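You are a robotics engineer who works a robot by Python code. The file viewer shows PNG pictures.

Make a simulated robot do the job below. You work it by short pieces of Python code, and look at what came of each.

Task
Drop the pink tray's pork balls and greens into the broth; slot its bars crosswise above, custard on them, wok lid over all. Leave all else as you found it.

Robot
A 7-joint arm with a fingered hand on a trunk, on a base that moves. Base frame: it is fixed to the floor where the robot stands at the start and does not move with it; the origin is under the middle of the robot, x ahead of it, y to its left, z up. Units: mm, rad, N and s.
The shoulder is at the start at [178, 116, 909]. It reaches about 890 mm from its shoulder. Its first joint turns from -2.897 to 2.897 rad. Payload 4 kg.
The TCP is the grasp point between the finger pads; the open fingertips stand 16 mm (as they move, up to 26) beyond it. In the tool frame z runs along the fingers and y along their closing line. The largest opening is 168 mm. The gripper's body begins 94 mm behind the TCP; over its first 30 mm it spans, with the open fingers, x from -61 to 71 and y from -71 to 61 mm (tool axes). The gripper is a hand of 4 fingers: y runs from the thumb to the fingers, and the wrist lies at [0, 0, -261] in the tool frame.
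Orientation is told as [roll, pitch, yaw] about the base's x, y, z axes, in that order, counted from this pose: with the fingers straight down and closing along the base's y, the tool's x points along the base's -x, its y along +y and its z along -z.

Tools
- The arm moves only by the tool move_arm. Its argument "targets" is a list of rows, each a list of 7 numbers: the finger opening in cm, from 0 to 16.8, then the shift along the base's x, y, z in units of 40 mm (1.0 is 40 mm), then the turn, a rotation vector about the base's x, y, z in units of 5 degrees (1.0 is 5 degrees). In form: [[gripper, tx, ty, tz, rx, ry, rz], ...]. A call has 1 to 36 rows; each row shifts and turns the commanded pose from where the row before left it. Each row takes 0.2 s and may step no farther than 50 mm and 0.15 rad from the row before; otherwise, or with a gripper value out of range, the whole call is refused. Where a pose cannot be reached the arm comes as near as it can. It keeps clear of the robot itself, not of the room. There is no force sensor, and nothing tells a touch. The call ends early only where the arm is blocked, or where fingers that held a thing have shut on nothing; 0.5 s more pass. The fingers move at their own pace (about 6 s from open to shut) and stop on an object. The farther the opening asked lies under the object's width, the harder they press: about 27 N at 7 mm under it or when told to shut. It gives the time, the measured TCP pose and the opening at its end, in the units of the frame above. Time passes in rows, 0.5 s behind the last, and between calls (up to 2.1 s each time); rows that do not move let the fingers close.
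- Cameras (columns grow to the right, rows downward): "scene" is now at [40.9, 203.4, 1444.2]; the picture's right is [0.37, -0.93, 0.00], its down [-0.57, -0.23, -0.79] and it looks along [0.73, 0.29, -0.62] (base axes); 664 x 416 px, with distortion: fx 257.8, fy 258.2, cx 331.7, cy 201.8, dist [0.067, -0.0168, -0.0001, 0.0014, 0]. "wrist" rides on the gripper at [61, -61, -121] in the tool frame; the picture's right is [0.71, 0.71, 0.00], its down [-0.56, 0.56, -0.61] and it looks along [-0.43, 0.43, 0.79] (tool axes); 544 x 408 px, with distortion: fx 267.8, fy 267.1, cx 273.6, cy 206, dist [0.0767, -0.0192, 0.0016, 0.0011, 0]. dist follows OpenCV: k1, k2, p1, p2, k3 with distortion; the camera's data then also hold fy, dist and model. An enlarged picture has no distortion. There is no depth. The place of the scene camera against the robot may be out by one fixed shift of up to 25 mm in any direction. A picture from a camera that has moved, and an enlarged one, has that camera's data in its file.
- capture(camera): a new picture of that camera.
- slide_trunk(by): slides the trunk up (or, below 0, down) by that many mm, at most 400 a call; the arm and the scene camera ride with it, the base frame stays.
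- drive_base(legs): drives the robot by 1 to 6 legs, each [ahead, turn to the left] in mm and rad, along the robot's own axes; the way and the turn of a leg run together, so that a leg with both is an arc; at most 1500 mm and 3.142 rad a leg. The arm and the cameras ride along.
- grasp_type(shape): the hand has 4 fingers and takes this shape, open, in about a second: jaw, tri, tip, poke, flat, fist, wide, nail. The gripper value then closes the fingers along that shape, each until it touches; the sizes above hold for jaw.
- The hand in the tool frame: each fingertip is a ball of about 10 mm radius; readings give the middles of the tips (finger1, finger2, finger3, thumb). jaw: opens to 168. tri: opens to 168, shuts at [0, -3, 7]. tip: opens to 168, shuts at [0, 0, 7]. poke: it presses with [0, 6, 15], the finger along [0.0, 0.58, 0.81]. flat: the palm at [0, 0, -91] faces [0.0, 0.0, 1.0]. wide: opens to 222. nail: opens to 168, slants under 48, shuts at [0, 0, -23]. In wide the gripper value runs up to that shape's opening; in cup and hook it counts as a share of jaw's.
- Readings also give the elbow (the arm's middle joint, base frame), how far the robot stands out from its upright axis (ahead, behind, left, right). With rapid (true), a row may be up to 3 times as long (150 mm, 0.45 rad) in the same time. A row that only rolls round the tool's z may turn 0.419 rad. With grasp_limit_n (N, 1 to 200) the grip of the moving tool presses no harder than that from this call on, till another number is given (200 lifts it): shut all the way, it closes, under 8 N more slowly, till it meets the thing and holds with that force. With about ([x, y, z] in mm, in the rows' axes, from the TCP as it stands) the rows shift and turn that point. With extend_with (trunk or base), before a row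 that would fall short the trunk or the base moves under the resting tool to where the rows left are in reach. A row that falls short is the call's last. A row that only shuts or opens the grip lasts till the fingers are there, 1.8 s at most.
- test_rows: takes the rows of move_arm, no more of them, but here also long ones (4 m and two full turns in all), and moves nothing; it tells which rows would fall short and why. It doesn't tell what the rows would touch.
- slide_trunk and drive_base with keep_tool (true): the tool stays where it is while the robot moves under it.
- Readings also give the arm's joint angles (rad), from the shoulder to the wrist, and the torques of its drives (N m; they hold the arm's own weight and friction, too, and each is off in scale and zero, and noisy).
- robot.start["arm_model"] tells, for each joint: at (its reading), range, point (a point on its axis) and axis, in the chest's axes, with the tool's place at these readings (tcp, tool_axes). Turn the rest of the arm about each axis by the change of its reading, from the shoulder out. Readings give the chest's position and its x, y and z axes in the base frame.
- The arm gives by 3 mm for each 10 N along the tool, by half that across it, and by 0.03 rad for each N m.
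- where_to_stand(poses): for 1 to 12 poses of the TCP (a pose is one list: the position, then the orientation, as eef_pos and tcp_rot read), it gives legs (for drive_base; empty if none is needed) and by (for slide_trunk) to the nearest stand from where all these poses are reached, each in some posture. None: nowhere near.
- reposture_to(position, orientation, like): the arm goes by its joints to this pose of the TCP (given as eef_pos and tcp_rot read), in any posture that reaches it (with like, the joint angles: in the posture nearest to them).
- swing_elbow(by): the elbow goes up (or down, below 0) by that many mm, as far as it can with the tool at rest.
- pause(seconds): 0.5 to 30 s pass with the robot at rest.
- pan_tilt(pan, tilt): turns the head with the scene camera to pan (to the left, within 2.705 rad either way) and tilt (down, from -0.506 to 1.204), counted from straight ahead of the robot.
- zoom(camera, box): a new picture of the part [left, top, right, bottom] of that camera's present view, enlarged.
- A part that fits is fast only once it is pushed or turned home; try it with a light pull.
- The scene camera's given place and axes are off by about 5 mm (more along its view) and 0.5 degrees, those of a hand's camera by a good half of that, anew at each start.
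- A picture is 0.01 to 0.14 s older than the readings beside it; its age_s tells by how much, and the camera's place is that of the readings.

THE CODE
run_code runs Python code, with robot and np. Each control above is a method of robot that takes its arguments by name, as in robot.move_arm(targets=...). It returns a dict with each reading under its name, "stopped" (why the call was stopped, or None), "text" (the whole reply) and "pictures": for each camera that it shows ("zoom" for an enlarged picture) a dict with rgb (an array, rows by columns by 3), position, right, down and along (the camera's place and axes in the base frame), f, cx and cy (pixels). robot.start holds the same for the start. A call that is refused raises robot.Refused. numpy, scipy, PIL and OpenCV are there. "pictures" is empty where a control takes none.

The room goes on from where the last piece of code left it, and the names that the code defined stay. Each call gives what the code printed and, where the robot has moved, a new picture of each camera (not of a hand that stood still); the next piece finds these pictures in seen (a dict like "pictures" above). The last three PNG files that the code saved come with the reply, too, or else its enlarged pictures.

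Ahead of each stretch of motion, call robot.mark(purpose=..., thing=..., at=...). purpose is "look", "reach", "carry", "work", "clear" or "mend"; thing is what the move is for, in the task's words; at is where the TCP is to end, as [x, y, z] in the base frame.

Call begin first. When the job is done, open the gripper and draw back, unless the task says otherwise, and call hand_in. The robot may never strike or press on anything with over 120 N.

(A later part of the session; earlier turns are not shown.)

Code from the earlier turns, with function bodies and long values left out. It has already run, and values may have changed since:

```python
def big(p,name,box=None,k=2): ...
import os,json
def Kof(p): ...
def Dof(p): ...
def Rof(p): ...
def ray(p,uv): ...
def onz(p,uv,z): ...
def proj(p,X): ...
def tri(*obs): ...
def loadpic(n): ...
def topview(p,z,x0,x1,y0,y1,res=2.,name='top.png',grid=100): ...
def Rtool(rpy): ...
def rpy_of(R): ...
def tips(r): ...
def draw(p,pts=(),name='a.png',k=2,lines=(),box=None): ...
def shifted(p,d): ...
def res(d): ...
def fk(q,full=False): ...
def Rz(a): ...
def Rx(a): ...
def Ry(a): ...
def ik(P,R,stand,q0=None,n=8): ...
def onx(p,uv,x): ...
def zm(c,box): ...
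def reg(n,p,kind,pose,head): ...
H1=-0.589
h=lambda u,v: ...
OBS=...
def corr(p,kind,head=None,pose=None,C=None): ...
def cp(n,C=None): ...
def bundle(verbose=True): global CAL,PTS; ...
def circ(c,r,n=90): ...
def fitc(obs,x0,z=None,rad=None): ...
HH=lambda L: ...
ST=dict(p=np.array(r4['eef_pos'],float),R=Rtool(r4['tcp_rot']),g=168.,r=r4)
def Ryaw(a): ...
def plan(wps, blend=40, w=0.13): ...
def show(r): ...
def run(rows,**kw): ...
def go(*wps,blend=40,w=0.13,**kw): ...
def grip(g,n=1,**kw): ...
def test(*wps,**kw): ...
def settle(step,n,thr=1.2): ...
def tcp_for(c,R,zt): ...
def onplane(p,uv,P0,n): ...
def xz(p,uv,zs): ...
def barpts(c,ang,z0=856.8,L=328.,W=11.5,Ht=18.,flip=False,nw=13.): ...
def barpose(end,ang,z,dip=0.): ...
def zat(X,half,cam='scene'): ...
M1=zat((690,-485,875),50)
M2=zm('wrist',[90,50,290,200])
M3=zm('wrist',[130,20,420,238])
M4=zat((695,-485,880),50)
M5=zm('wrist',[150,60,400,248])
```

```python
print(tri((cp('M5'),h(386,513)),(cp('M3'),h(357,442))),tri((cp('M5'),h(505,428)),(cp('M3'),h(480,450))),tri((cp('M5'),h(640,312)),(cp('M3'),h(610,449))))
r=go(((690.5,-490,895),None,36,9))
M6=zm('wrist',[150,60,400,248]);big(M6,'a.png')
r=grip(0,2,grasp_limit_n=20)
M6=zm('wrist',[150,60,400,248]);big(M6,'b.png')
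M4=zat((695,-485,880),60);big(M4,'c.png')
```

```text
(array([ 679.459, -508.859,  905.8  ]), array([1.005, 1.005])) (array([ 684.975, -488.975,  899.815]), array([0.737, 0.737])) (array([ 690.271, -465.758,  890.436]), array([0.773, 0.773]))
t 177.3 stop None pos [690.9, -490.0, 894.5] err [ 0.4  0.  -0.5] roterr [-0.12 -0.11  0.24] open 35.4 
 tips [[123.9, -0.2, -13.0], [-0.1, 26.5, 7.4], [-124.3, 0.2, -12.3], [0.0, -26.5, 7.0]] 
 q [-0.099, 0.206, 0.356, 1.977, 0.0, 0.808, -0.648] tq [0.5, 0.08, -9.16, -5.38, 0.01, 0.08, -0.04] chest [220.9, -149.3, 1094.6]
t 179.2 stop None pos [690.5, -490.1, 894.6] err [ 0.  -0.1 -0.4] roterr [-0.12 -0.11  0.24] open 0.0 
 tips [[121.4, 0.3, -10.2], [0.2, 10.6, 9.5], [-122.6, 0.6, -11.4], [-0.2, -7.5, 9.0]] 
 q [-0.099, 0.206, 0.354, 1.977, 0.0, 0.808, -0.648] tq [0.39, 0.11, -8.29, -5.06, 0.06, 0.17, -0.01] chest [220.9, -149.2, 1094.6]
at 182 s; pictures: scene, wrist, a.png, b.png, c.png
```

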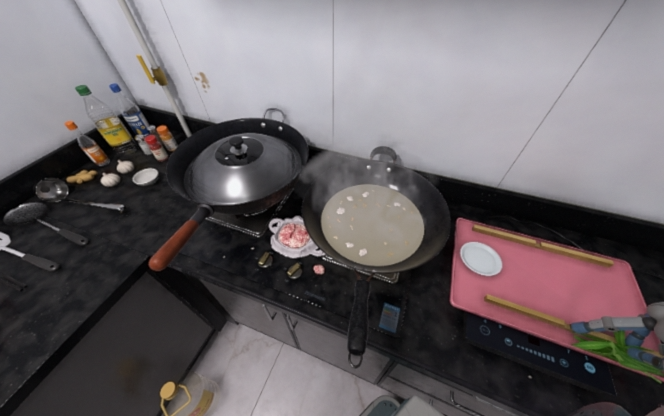

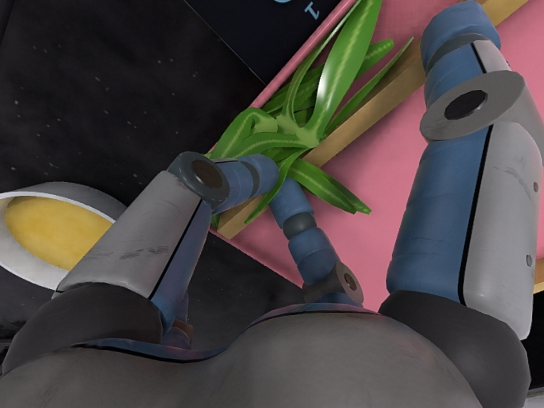

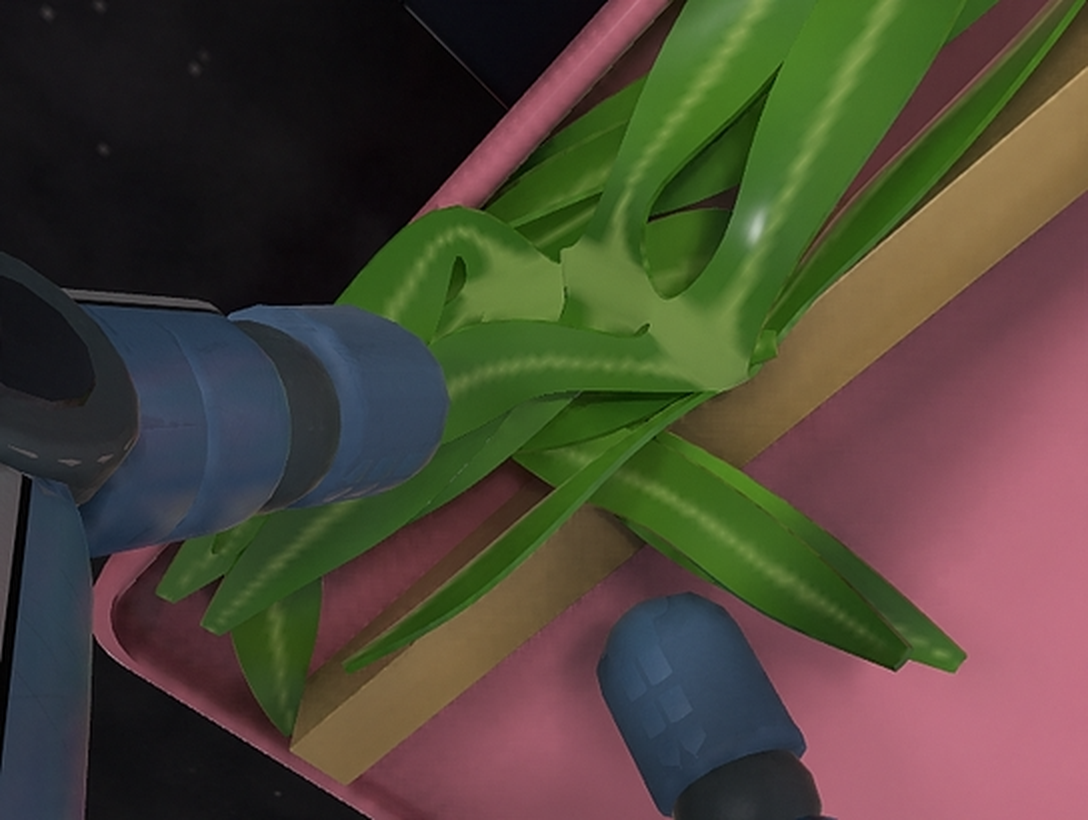

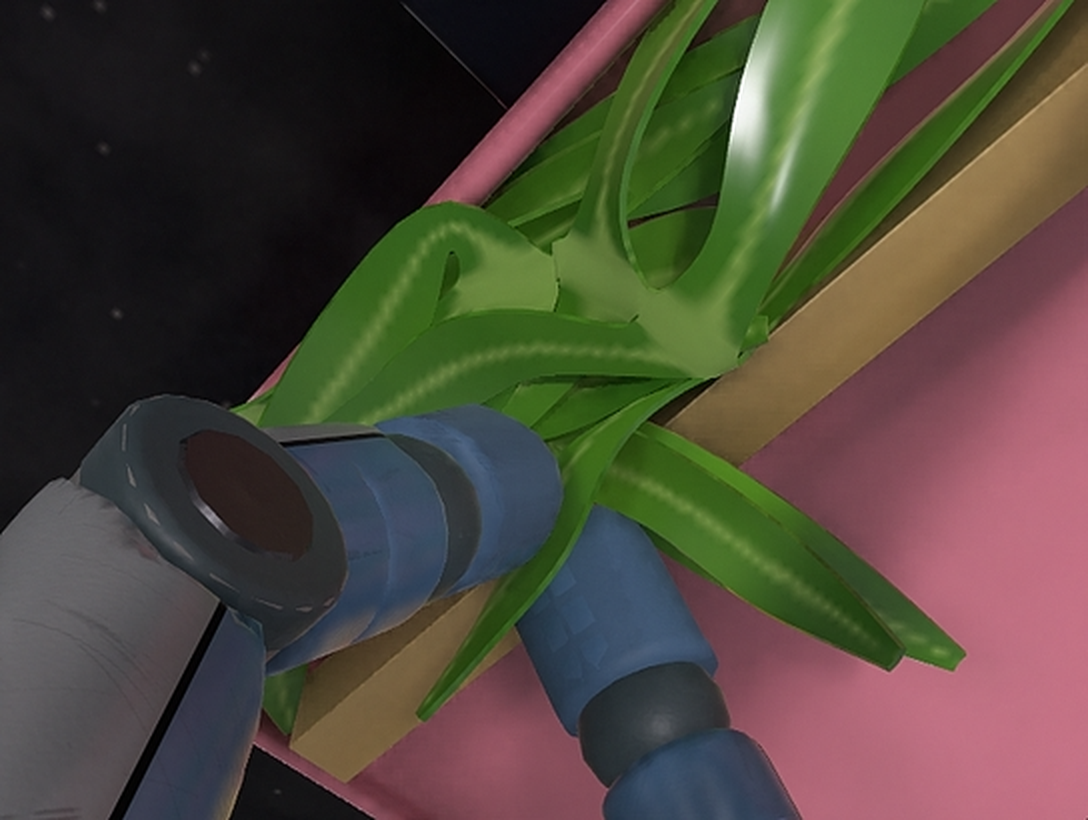

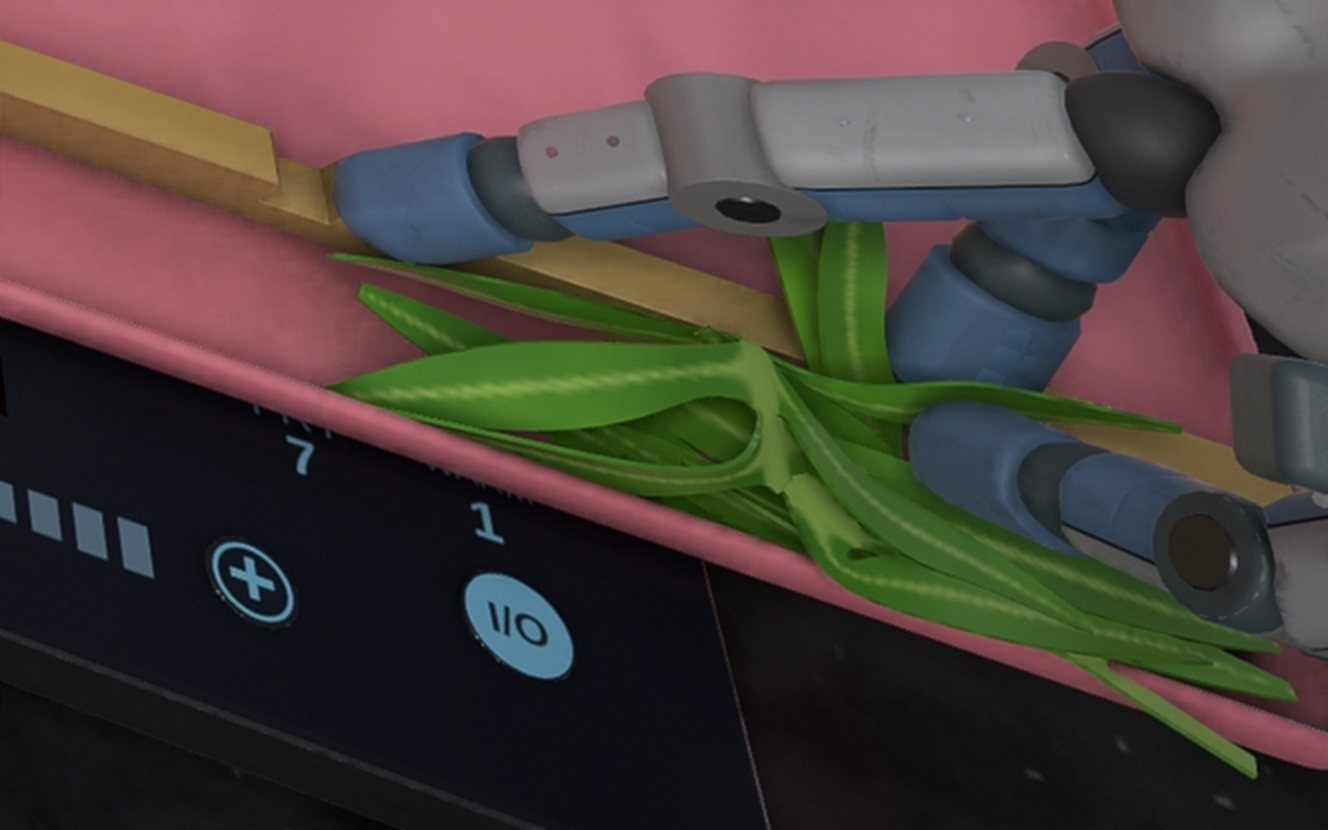

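```python
robot.mark(purpose="carry", thing="greens", at=[843,96,950])
r=go(((692,-480,935),None,None,7))
M6=zm('wrist',[130,20,430,245]);big(M6,'b.png')
M4=zat((695,-480,890),70);big(M4,'c.png')
```

```text
t 184.1 stop None pos [691.8, -480.2, 933.9] err [-0.2 -0.2 -1.1] roterr [-0.12 -0.11  0.24] open 0.0 
 tips [[97.2, -0.2, 5.4], [-0.1, 8.4, 8.7], [-97.0, 0.3, 5.2], [-0.2, -7.5, 9.0]] 
 q [-0.11, 0.201, 0.255, 1.958, 0.0, 0.925, -0.63] tq [0.38, 0.15, -8.24, -5.57, 0.04, 0.07, -0.06] chest [220.9, -149.1, 1094.6]
at 184 s; pictures: scene, wrist, b.png, c.png
```

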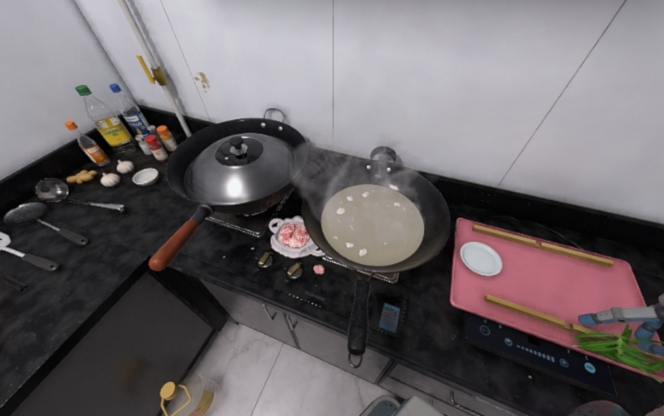

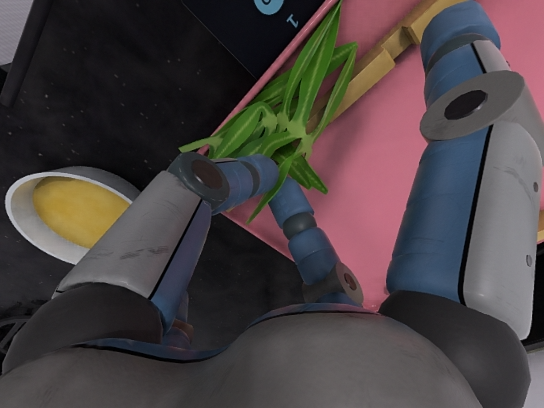

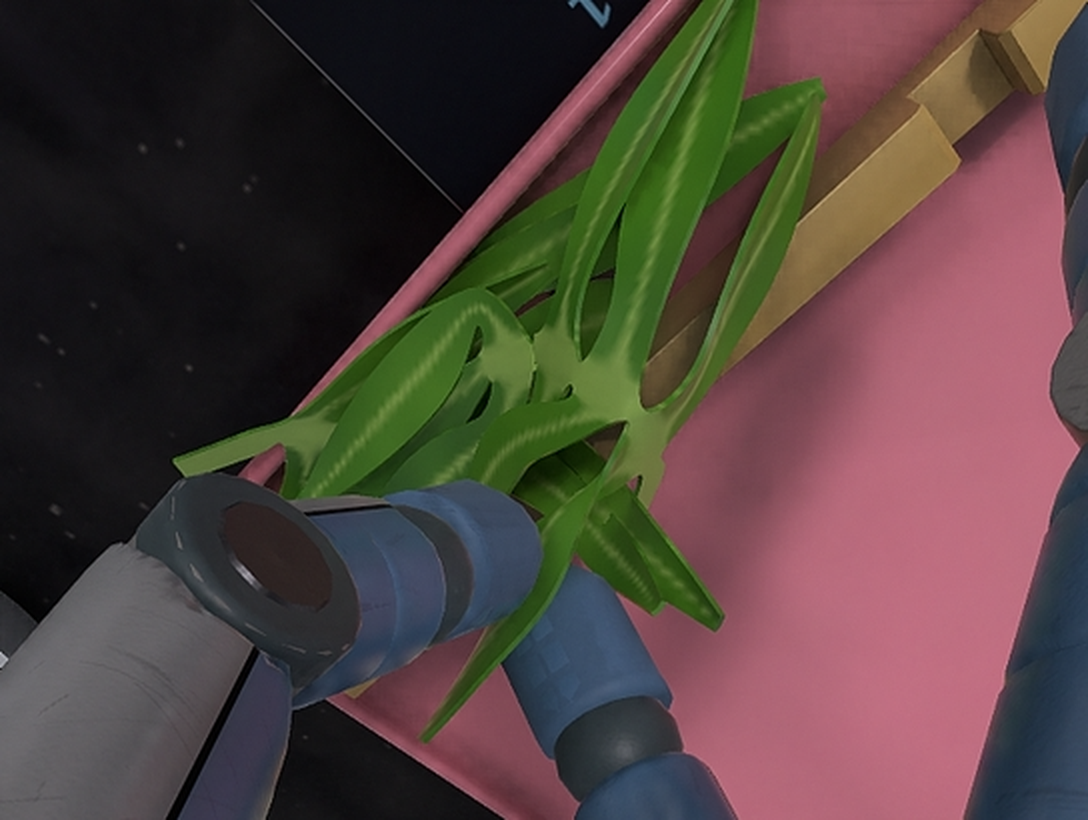

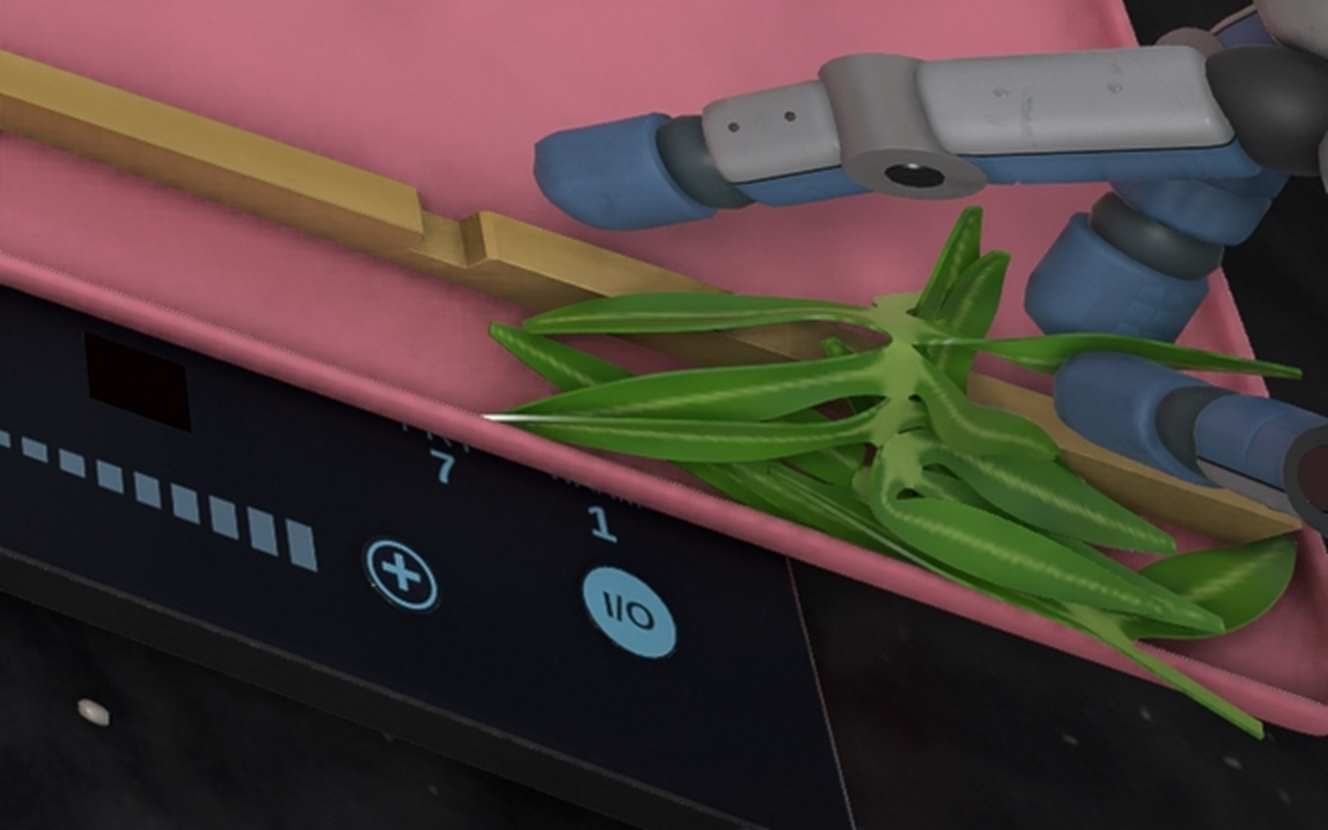

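```python
r=go(((696,-472,1010),None,None,12),((745,-380,1085),Ryaw(-75),None,20),blend=30)
M6=zm('wrist',[110,0,450,255]);big(M6,'b.png')
M4=zat((735,-380,1030),110);big(M4,'c.png')
M7=zat((695,-485,880),50);big(M7,'a.png');reg('M7',M7,'s','s5',H1)
```

```text
t 187.6 stop None pos [744.9, -378.6, 1083.6] err [-0.1  1.4 -1.4] roterr [0.21 0.12 0.23] open 0.0 
 tips [[97.2, -0.2, 5.4], [0.1, 9.9, 10.5], [-97.0, 0.3, 5.2], [0.1, -7.0, 8.7]] 
 q [-0.265, 0.105, 0.093, 1.623, -0.012, 1.428, -0.682] tq [0.78, 0.49, -7.21, -6.42, 0.01, -0.08, 0.0] chest [220.9, -149.2, 1094.4]
at 191 s; pictures: scene, wrist, b.png, c.png, a.png
```

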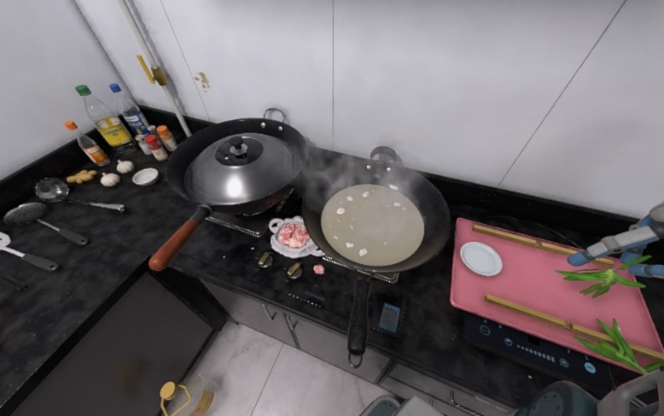

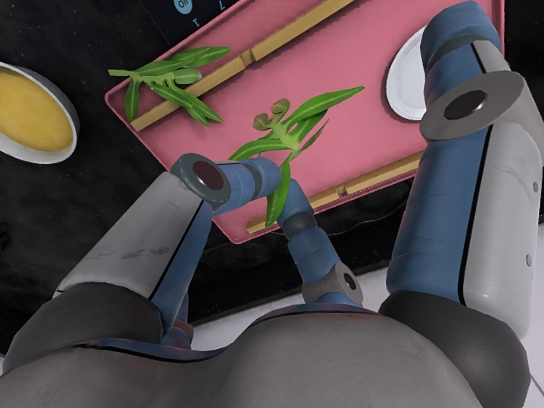

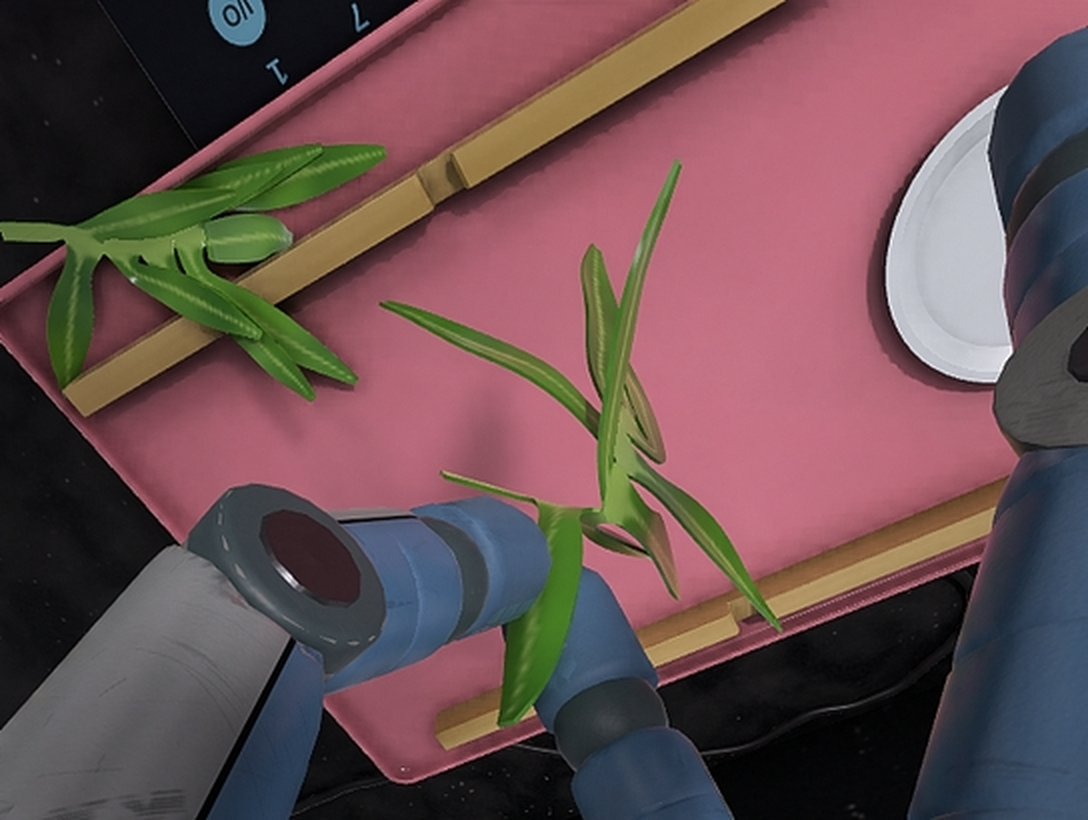

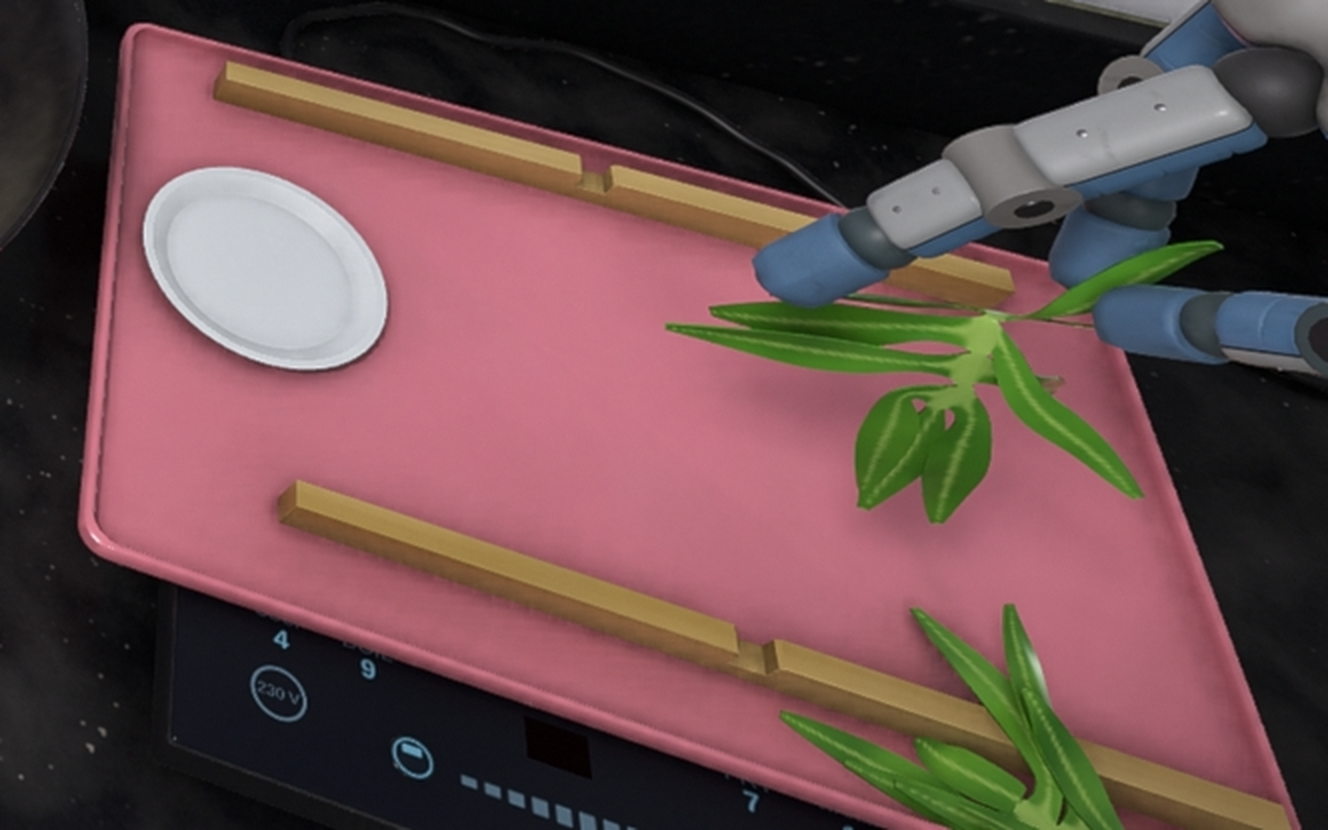

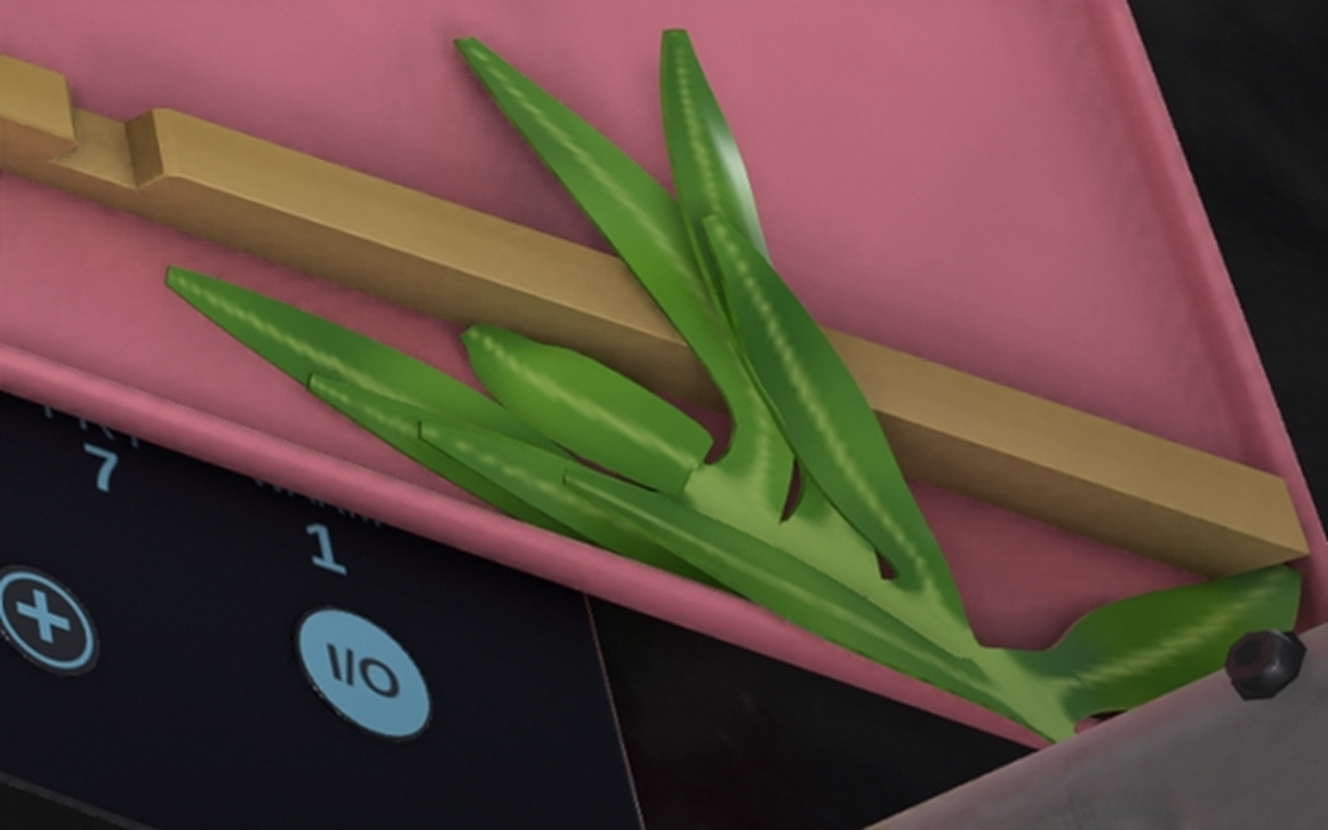

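```python
r=go(((785,-200,1122),None,None,30),((805,-60,1120),None,None,30),((822,55,1065),Ryaw(-55),None,28),((850,72,955),None,None,22),blend=50)
M4=zm('scene',[270,130,500,290]);big(M4,'a.png')
robot.mark(purpose="clear", thing="greens", at=[850,72,955])
r=grip(40,1,grasp_limit_n=200)
M6=robot.capture(camera='wrist')['pictures']['wrist'];big(M6,'b.png')
M7=zat((695,-485,880),50);big(M7,'c.png');reg('M7',M7,'s','s5',H1)
```

```text
t 199.3 stop None pos [851.2, 73.2, 954.6] err [ 1.2  1.2 -0.4] roterr [-0.11 -0.15  0.28] open 0.0 
 tips [[97.2, -0.2, 5.4], [0.1, 9.9, 10.5], [-97.0, 0.3, 5.2], [0.5, -5.2, 7.0]] 
 q [-0.899, -0.143, 0.648, 1.279, 0.01, 1.215, -0.173] tq [0.46, -0.07, -11.64, -6.33, -0.01, -0.05, -0.03] chest [220.9, -149.0, 1094.8]
t 201.4 stop None pos [851.5, 73.2, 954.2] err [ 1.5  1.2 -0.8] roterr [-0.11 -0.15  0.28] open 40.9 
 tips [[123.3, -0.2, -12.8], [0.6, 29.9, 8.0], [-123.0, 0.2, -12.9], [0.1, -30.5, 7.1]] 
 q [-0.899, -0.143, 0.648, 1.279, 0.009, 1.213, -0.173] tq [0.27, -0.03, -12.02, -6.48, 0.03, 0.05, -0.03] chest [221.0, -149.0, 1094.8]
at 203 s; pictures: scene, wrist, a.png, b.png, c.png
```

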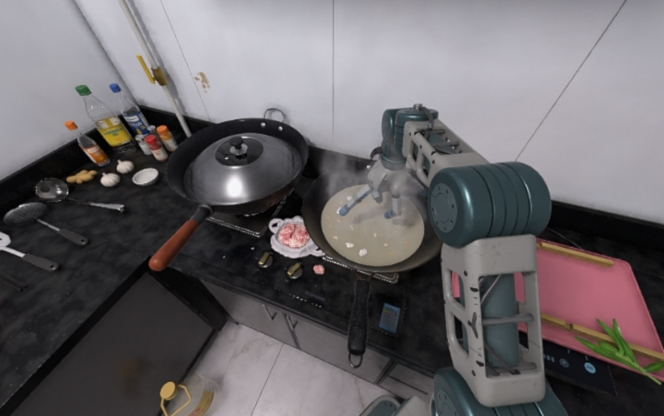

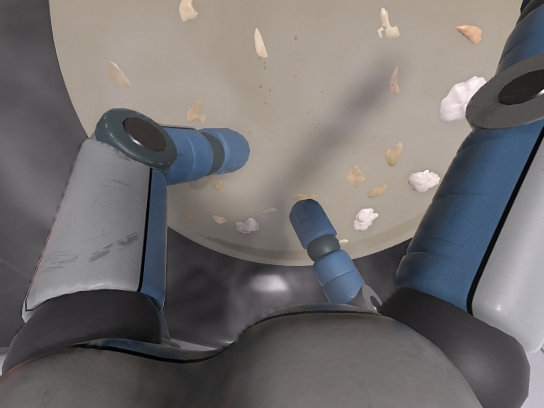

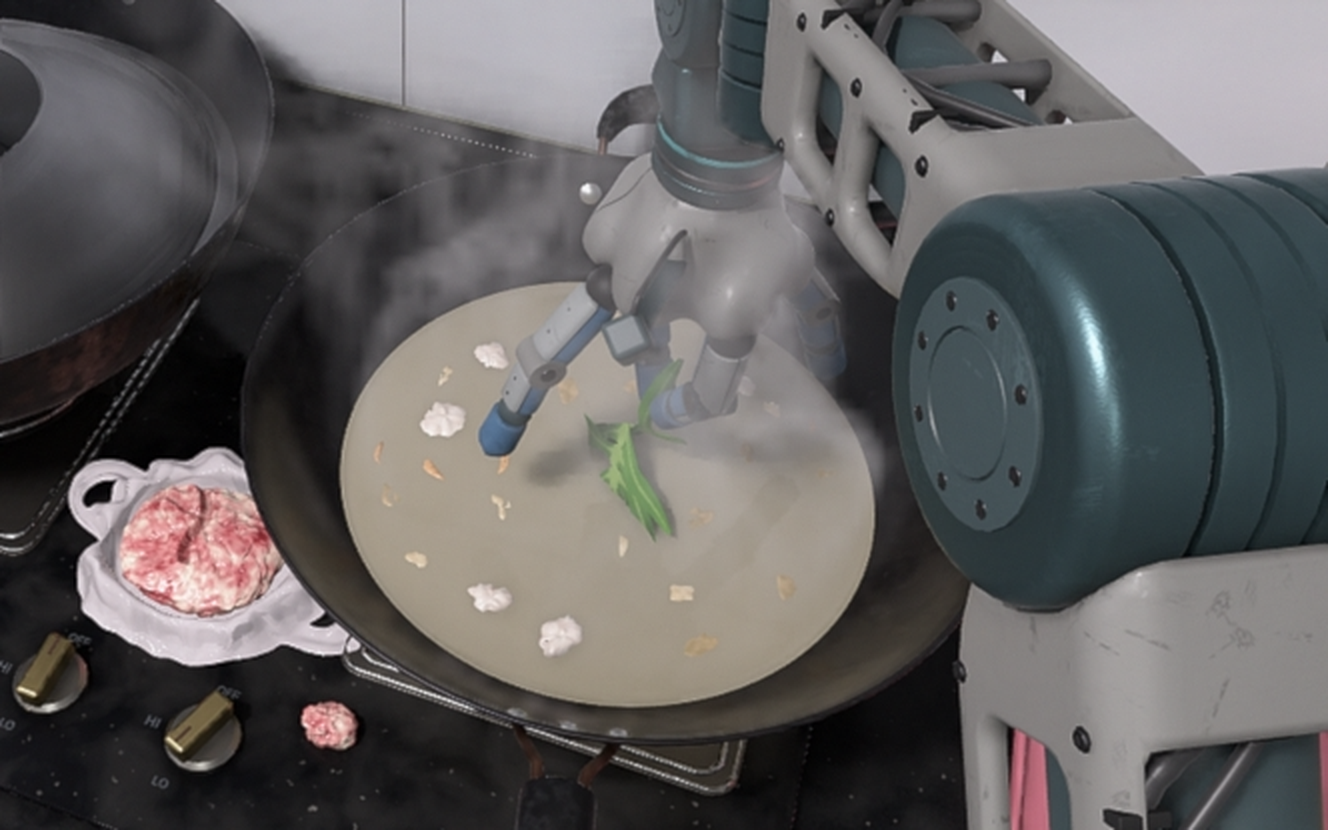

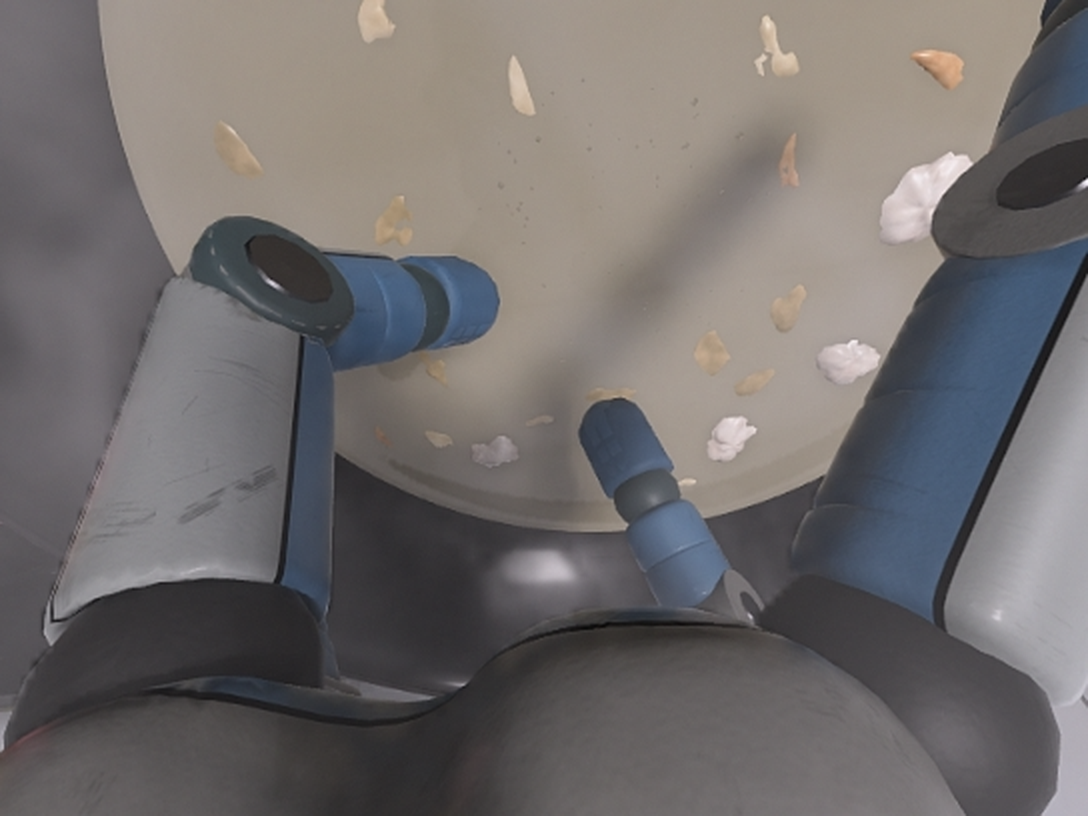

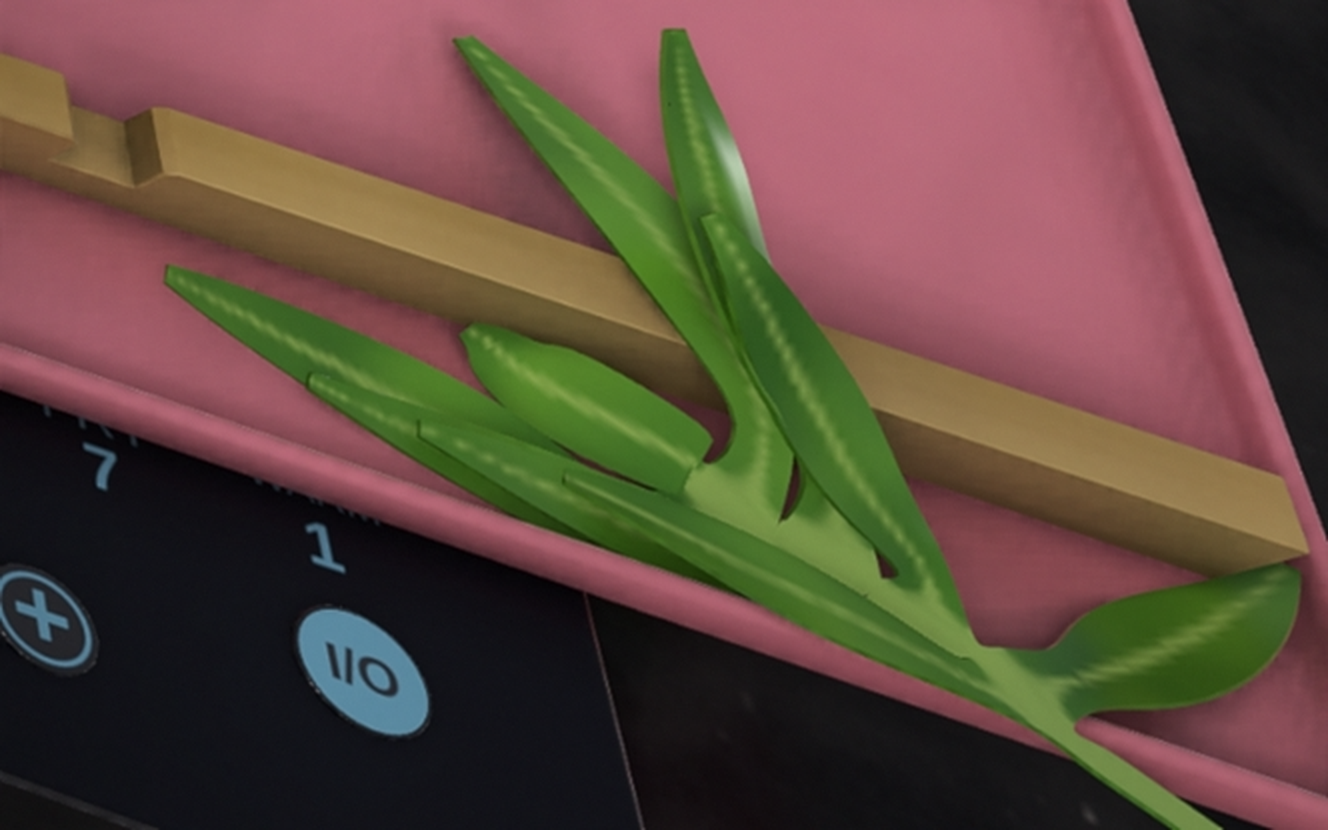

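```python
robot.mark(purpose="reach", thing="greens", at=[712,-476,895])
r=go(((845,55,1010),None,None,30),((750,-330,1010),Ryaw(-40),60,42),((712,-474,965),Ryaw(-30),60,28),blend=50)
M8=zm('wrist',[140,30,410,232]);reg('M8',M8,'w','w22',H1);big(M8,'a.png')
```

```text
t 207.1 stop None pos [712.9, -474.1, 965.5] err [ 0.9 -0.1  0.5] roterr [ 0.26 -0.01  0.32] open 60.0 
 tips [[124.0, -0.4, -12.8], [0.0, 38.5, 6.8], [-123.0, 0.2, -12.9], [-0.2, -38.9, 7.1]] 
 q [0.028, -0.051, 0.246, 1.854, -0.002, 1.044, -1.62] tq [0.7, -0.01, -8.4, -6.36, 0.12, 0.03, -0.07] chest [220.8, -149.1, 1095.0]
at 207 s; pictures: scene, wrist, a.png
```

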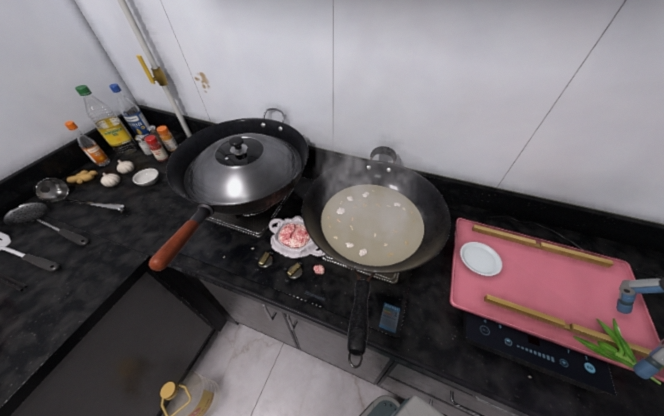

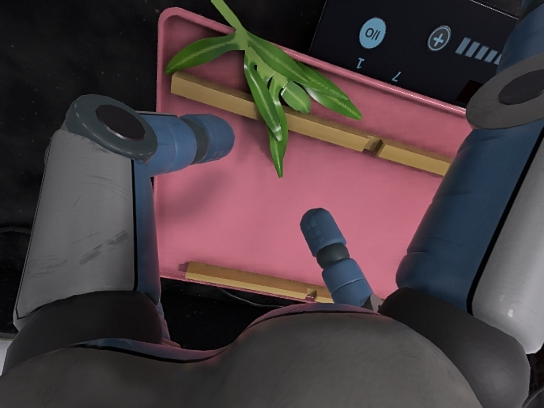

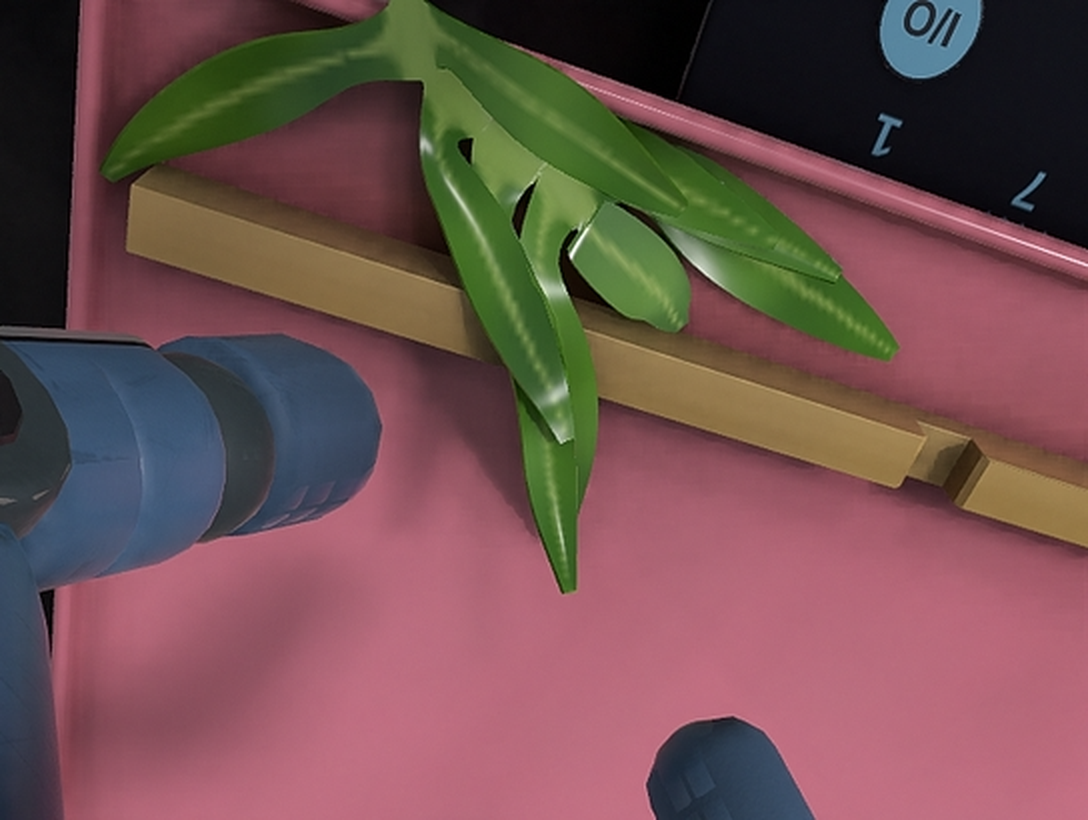

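```python
fs=sorted(f[:-4] for f in os.listdir('pics') if f.endswith('zoom.png'))
for f in fs[-9:]:
    p=loadpic(f);print(f,p['position'],p['f'])
Mh=[loadpic(f) for f in fs[-9:] if abs(loadpic(f)['position'][2]-1205)<6][0];reg('Mh',Mh,'w','w23',H1)
for n,ob in dict(C=[('M7',(710,217)),('M8',(566,440)),('Mh',(260,334))],mid=[('M7',(674,31)),('M8',(568,592)),('Mh',(312,398))],left=[('M7',(464,39)),('Mh',(355,382))],term=[('M7',(466,331)),('M8',(680,329)),('Mh',(291,238))],slit1=[('M7',(785,518)),('M8',(535,178)),('Mh',(174,252))],slit2=[('M7',(888,577)),('M8',(466,140)),('Mh',(132,259))],node=[('M7',(1020,680)),('M8',(410,45)),('Mh',(88,242))],barR=[('M7',(1306,553)),('M8',(131,186)),('Mh',(63,390))],barN=[('M7',(170,176)),('M8',(918,436))]).items():
    print(n,*tri(*[(cp(a),h(*b)) for a,b in ob]))
```

```text
242_zoom [ 353.5   51.4 1530.8] 1475.4
245_zoom [ 634.  -414.4 1055.8] 496.8
247_zoom [ 353.5   51.4 1530.8] 1262.5
250_zoom [ 670.  -334.5 1205.2] 440.8
252_zoom [ 353.6   51.4 1530.6] 799.0
254_zoom [ 353.5   51.4 1530.6] 1774.8
257_zoom [ 353.6   51.6 1530.9] 675.5
261_zoom [ 353.6   51.6 1530.9] 1777.2
264_zoom [ 629.3 -495.6 1086.9] 549.7
C [ 714.364 -465.549  889.881] [0.585 1.029 1.399]
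mid [ 738.792 -458.521  903.055] [0.648 0.868 1.244]
left [ 749.35  -454.551  865.152] [0.687 0.687]
term [ 697.448 -445.646  859.856] [0.469 1.244 1.478]
slit1 [ 678.51  -482.308  865.859] [0.777 0.743 0.274]
slit2 [ 674.134 -495.918  866.365] [1.354 0.721 1.657]
node [ 662.37  -507.218  867.981] [1.004 1.337 1.941]
barR [ 694.988 -550.248  875.895] [0.459 0.997 1.225]
barN [ 702.451 -394.575  873.023] [0.102 0.102]
at 207 s; pictures: none, as the robot has not moved
```

```python
r=go(((709,-473.5,935),Ryaw(-63),82,10),((709,-473.5,896),None,82,10),blend=0)
M6=zm('wrist',[150,60,400,248]);big(M6,'a.png')
r=grip(0,2,grasp_limit_n=25)
M6=zm('wrist',[150,60,400,248]);big(M6,'b.png')
M4=zat((700,-480,880),60);big(M4,'c.png')
```

```text
t 209.6 stop None pos [709.5, -475.0, 895.3] err [ 0.5 -1.5 -0.7] roterr [0.41 0.08 0.09] open 81.6 
 tips [[124.0, -0.4, -12.8], [-0.1, 49.9, 7.2], [-123.0, 0.2, -12.9], [-0.7, -49.7, 7.1]] 
 q [-0.04, 0.058, 0.37, 1.951, -0.003, 0.824, -1.077] tq [0.31, 0.11, -9.24, -5.21, 0.07, -0.06, -0.03] chest [220.9, -149.2, 1095.0]
t 213.7 stop None pos [709.0, -474.9, 896.5] err [ 0.  -1.4  0.5] roterr [0.31 0.03 0.09] open 0.0 
 tips [[110.4, -0.1, -1.5], [-0.7, 8.9, 7.7], [-110.4, -0.3, -2.3], [0.2, -6.9, 9.0]] 
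 q [-0.042, 0.058, 0.368, 1.951, -0.002, 0.826, -1.079] tq [-0.49, -0.42, -8.19, -4.85, 0.34, -0.07, -0.02] chest [220.9, -149.5, 1094.9]
at 216 s; pictures: scene, wrist, a.png, b.png, c.png
```

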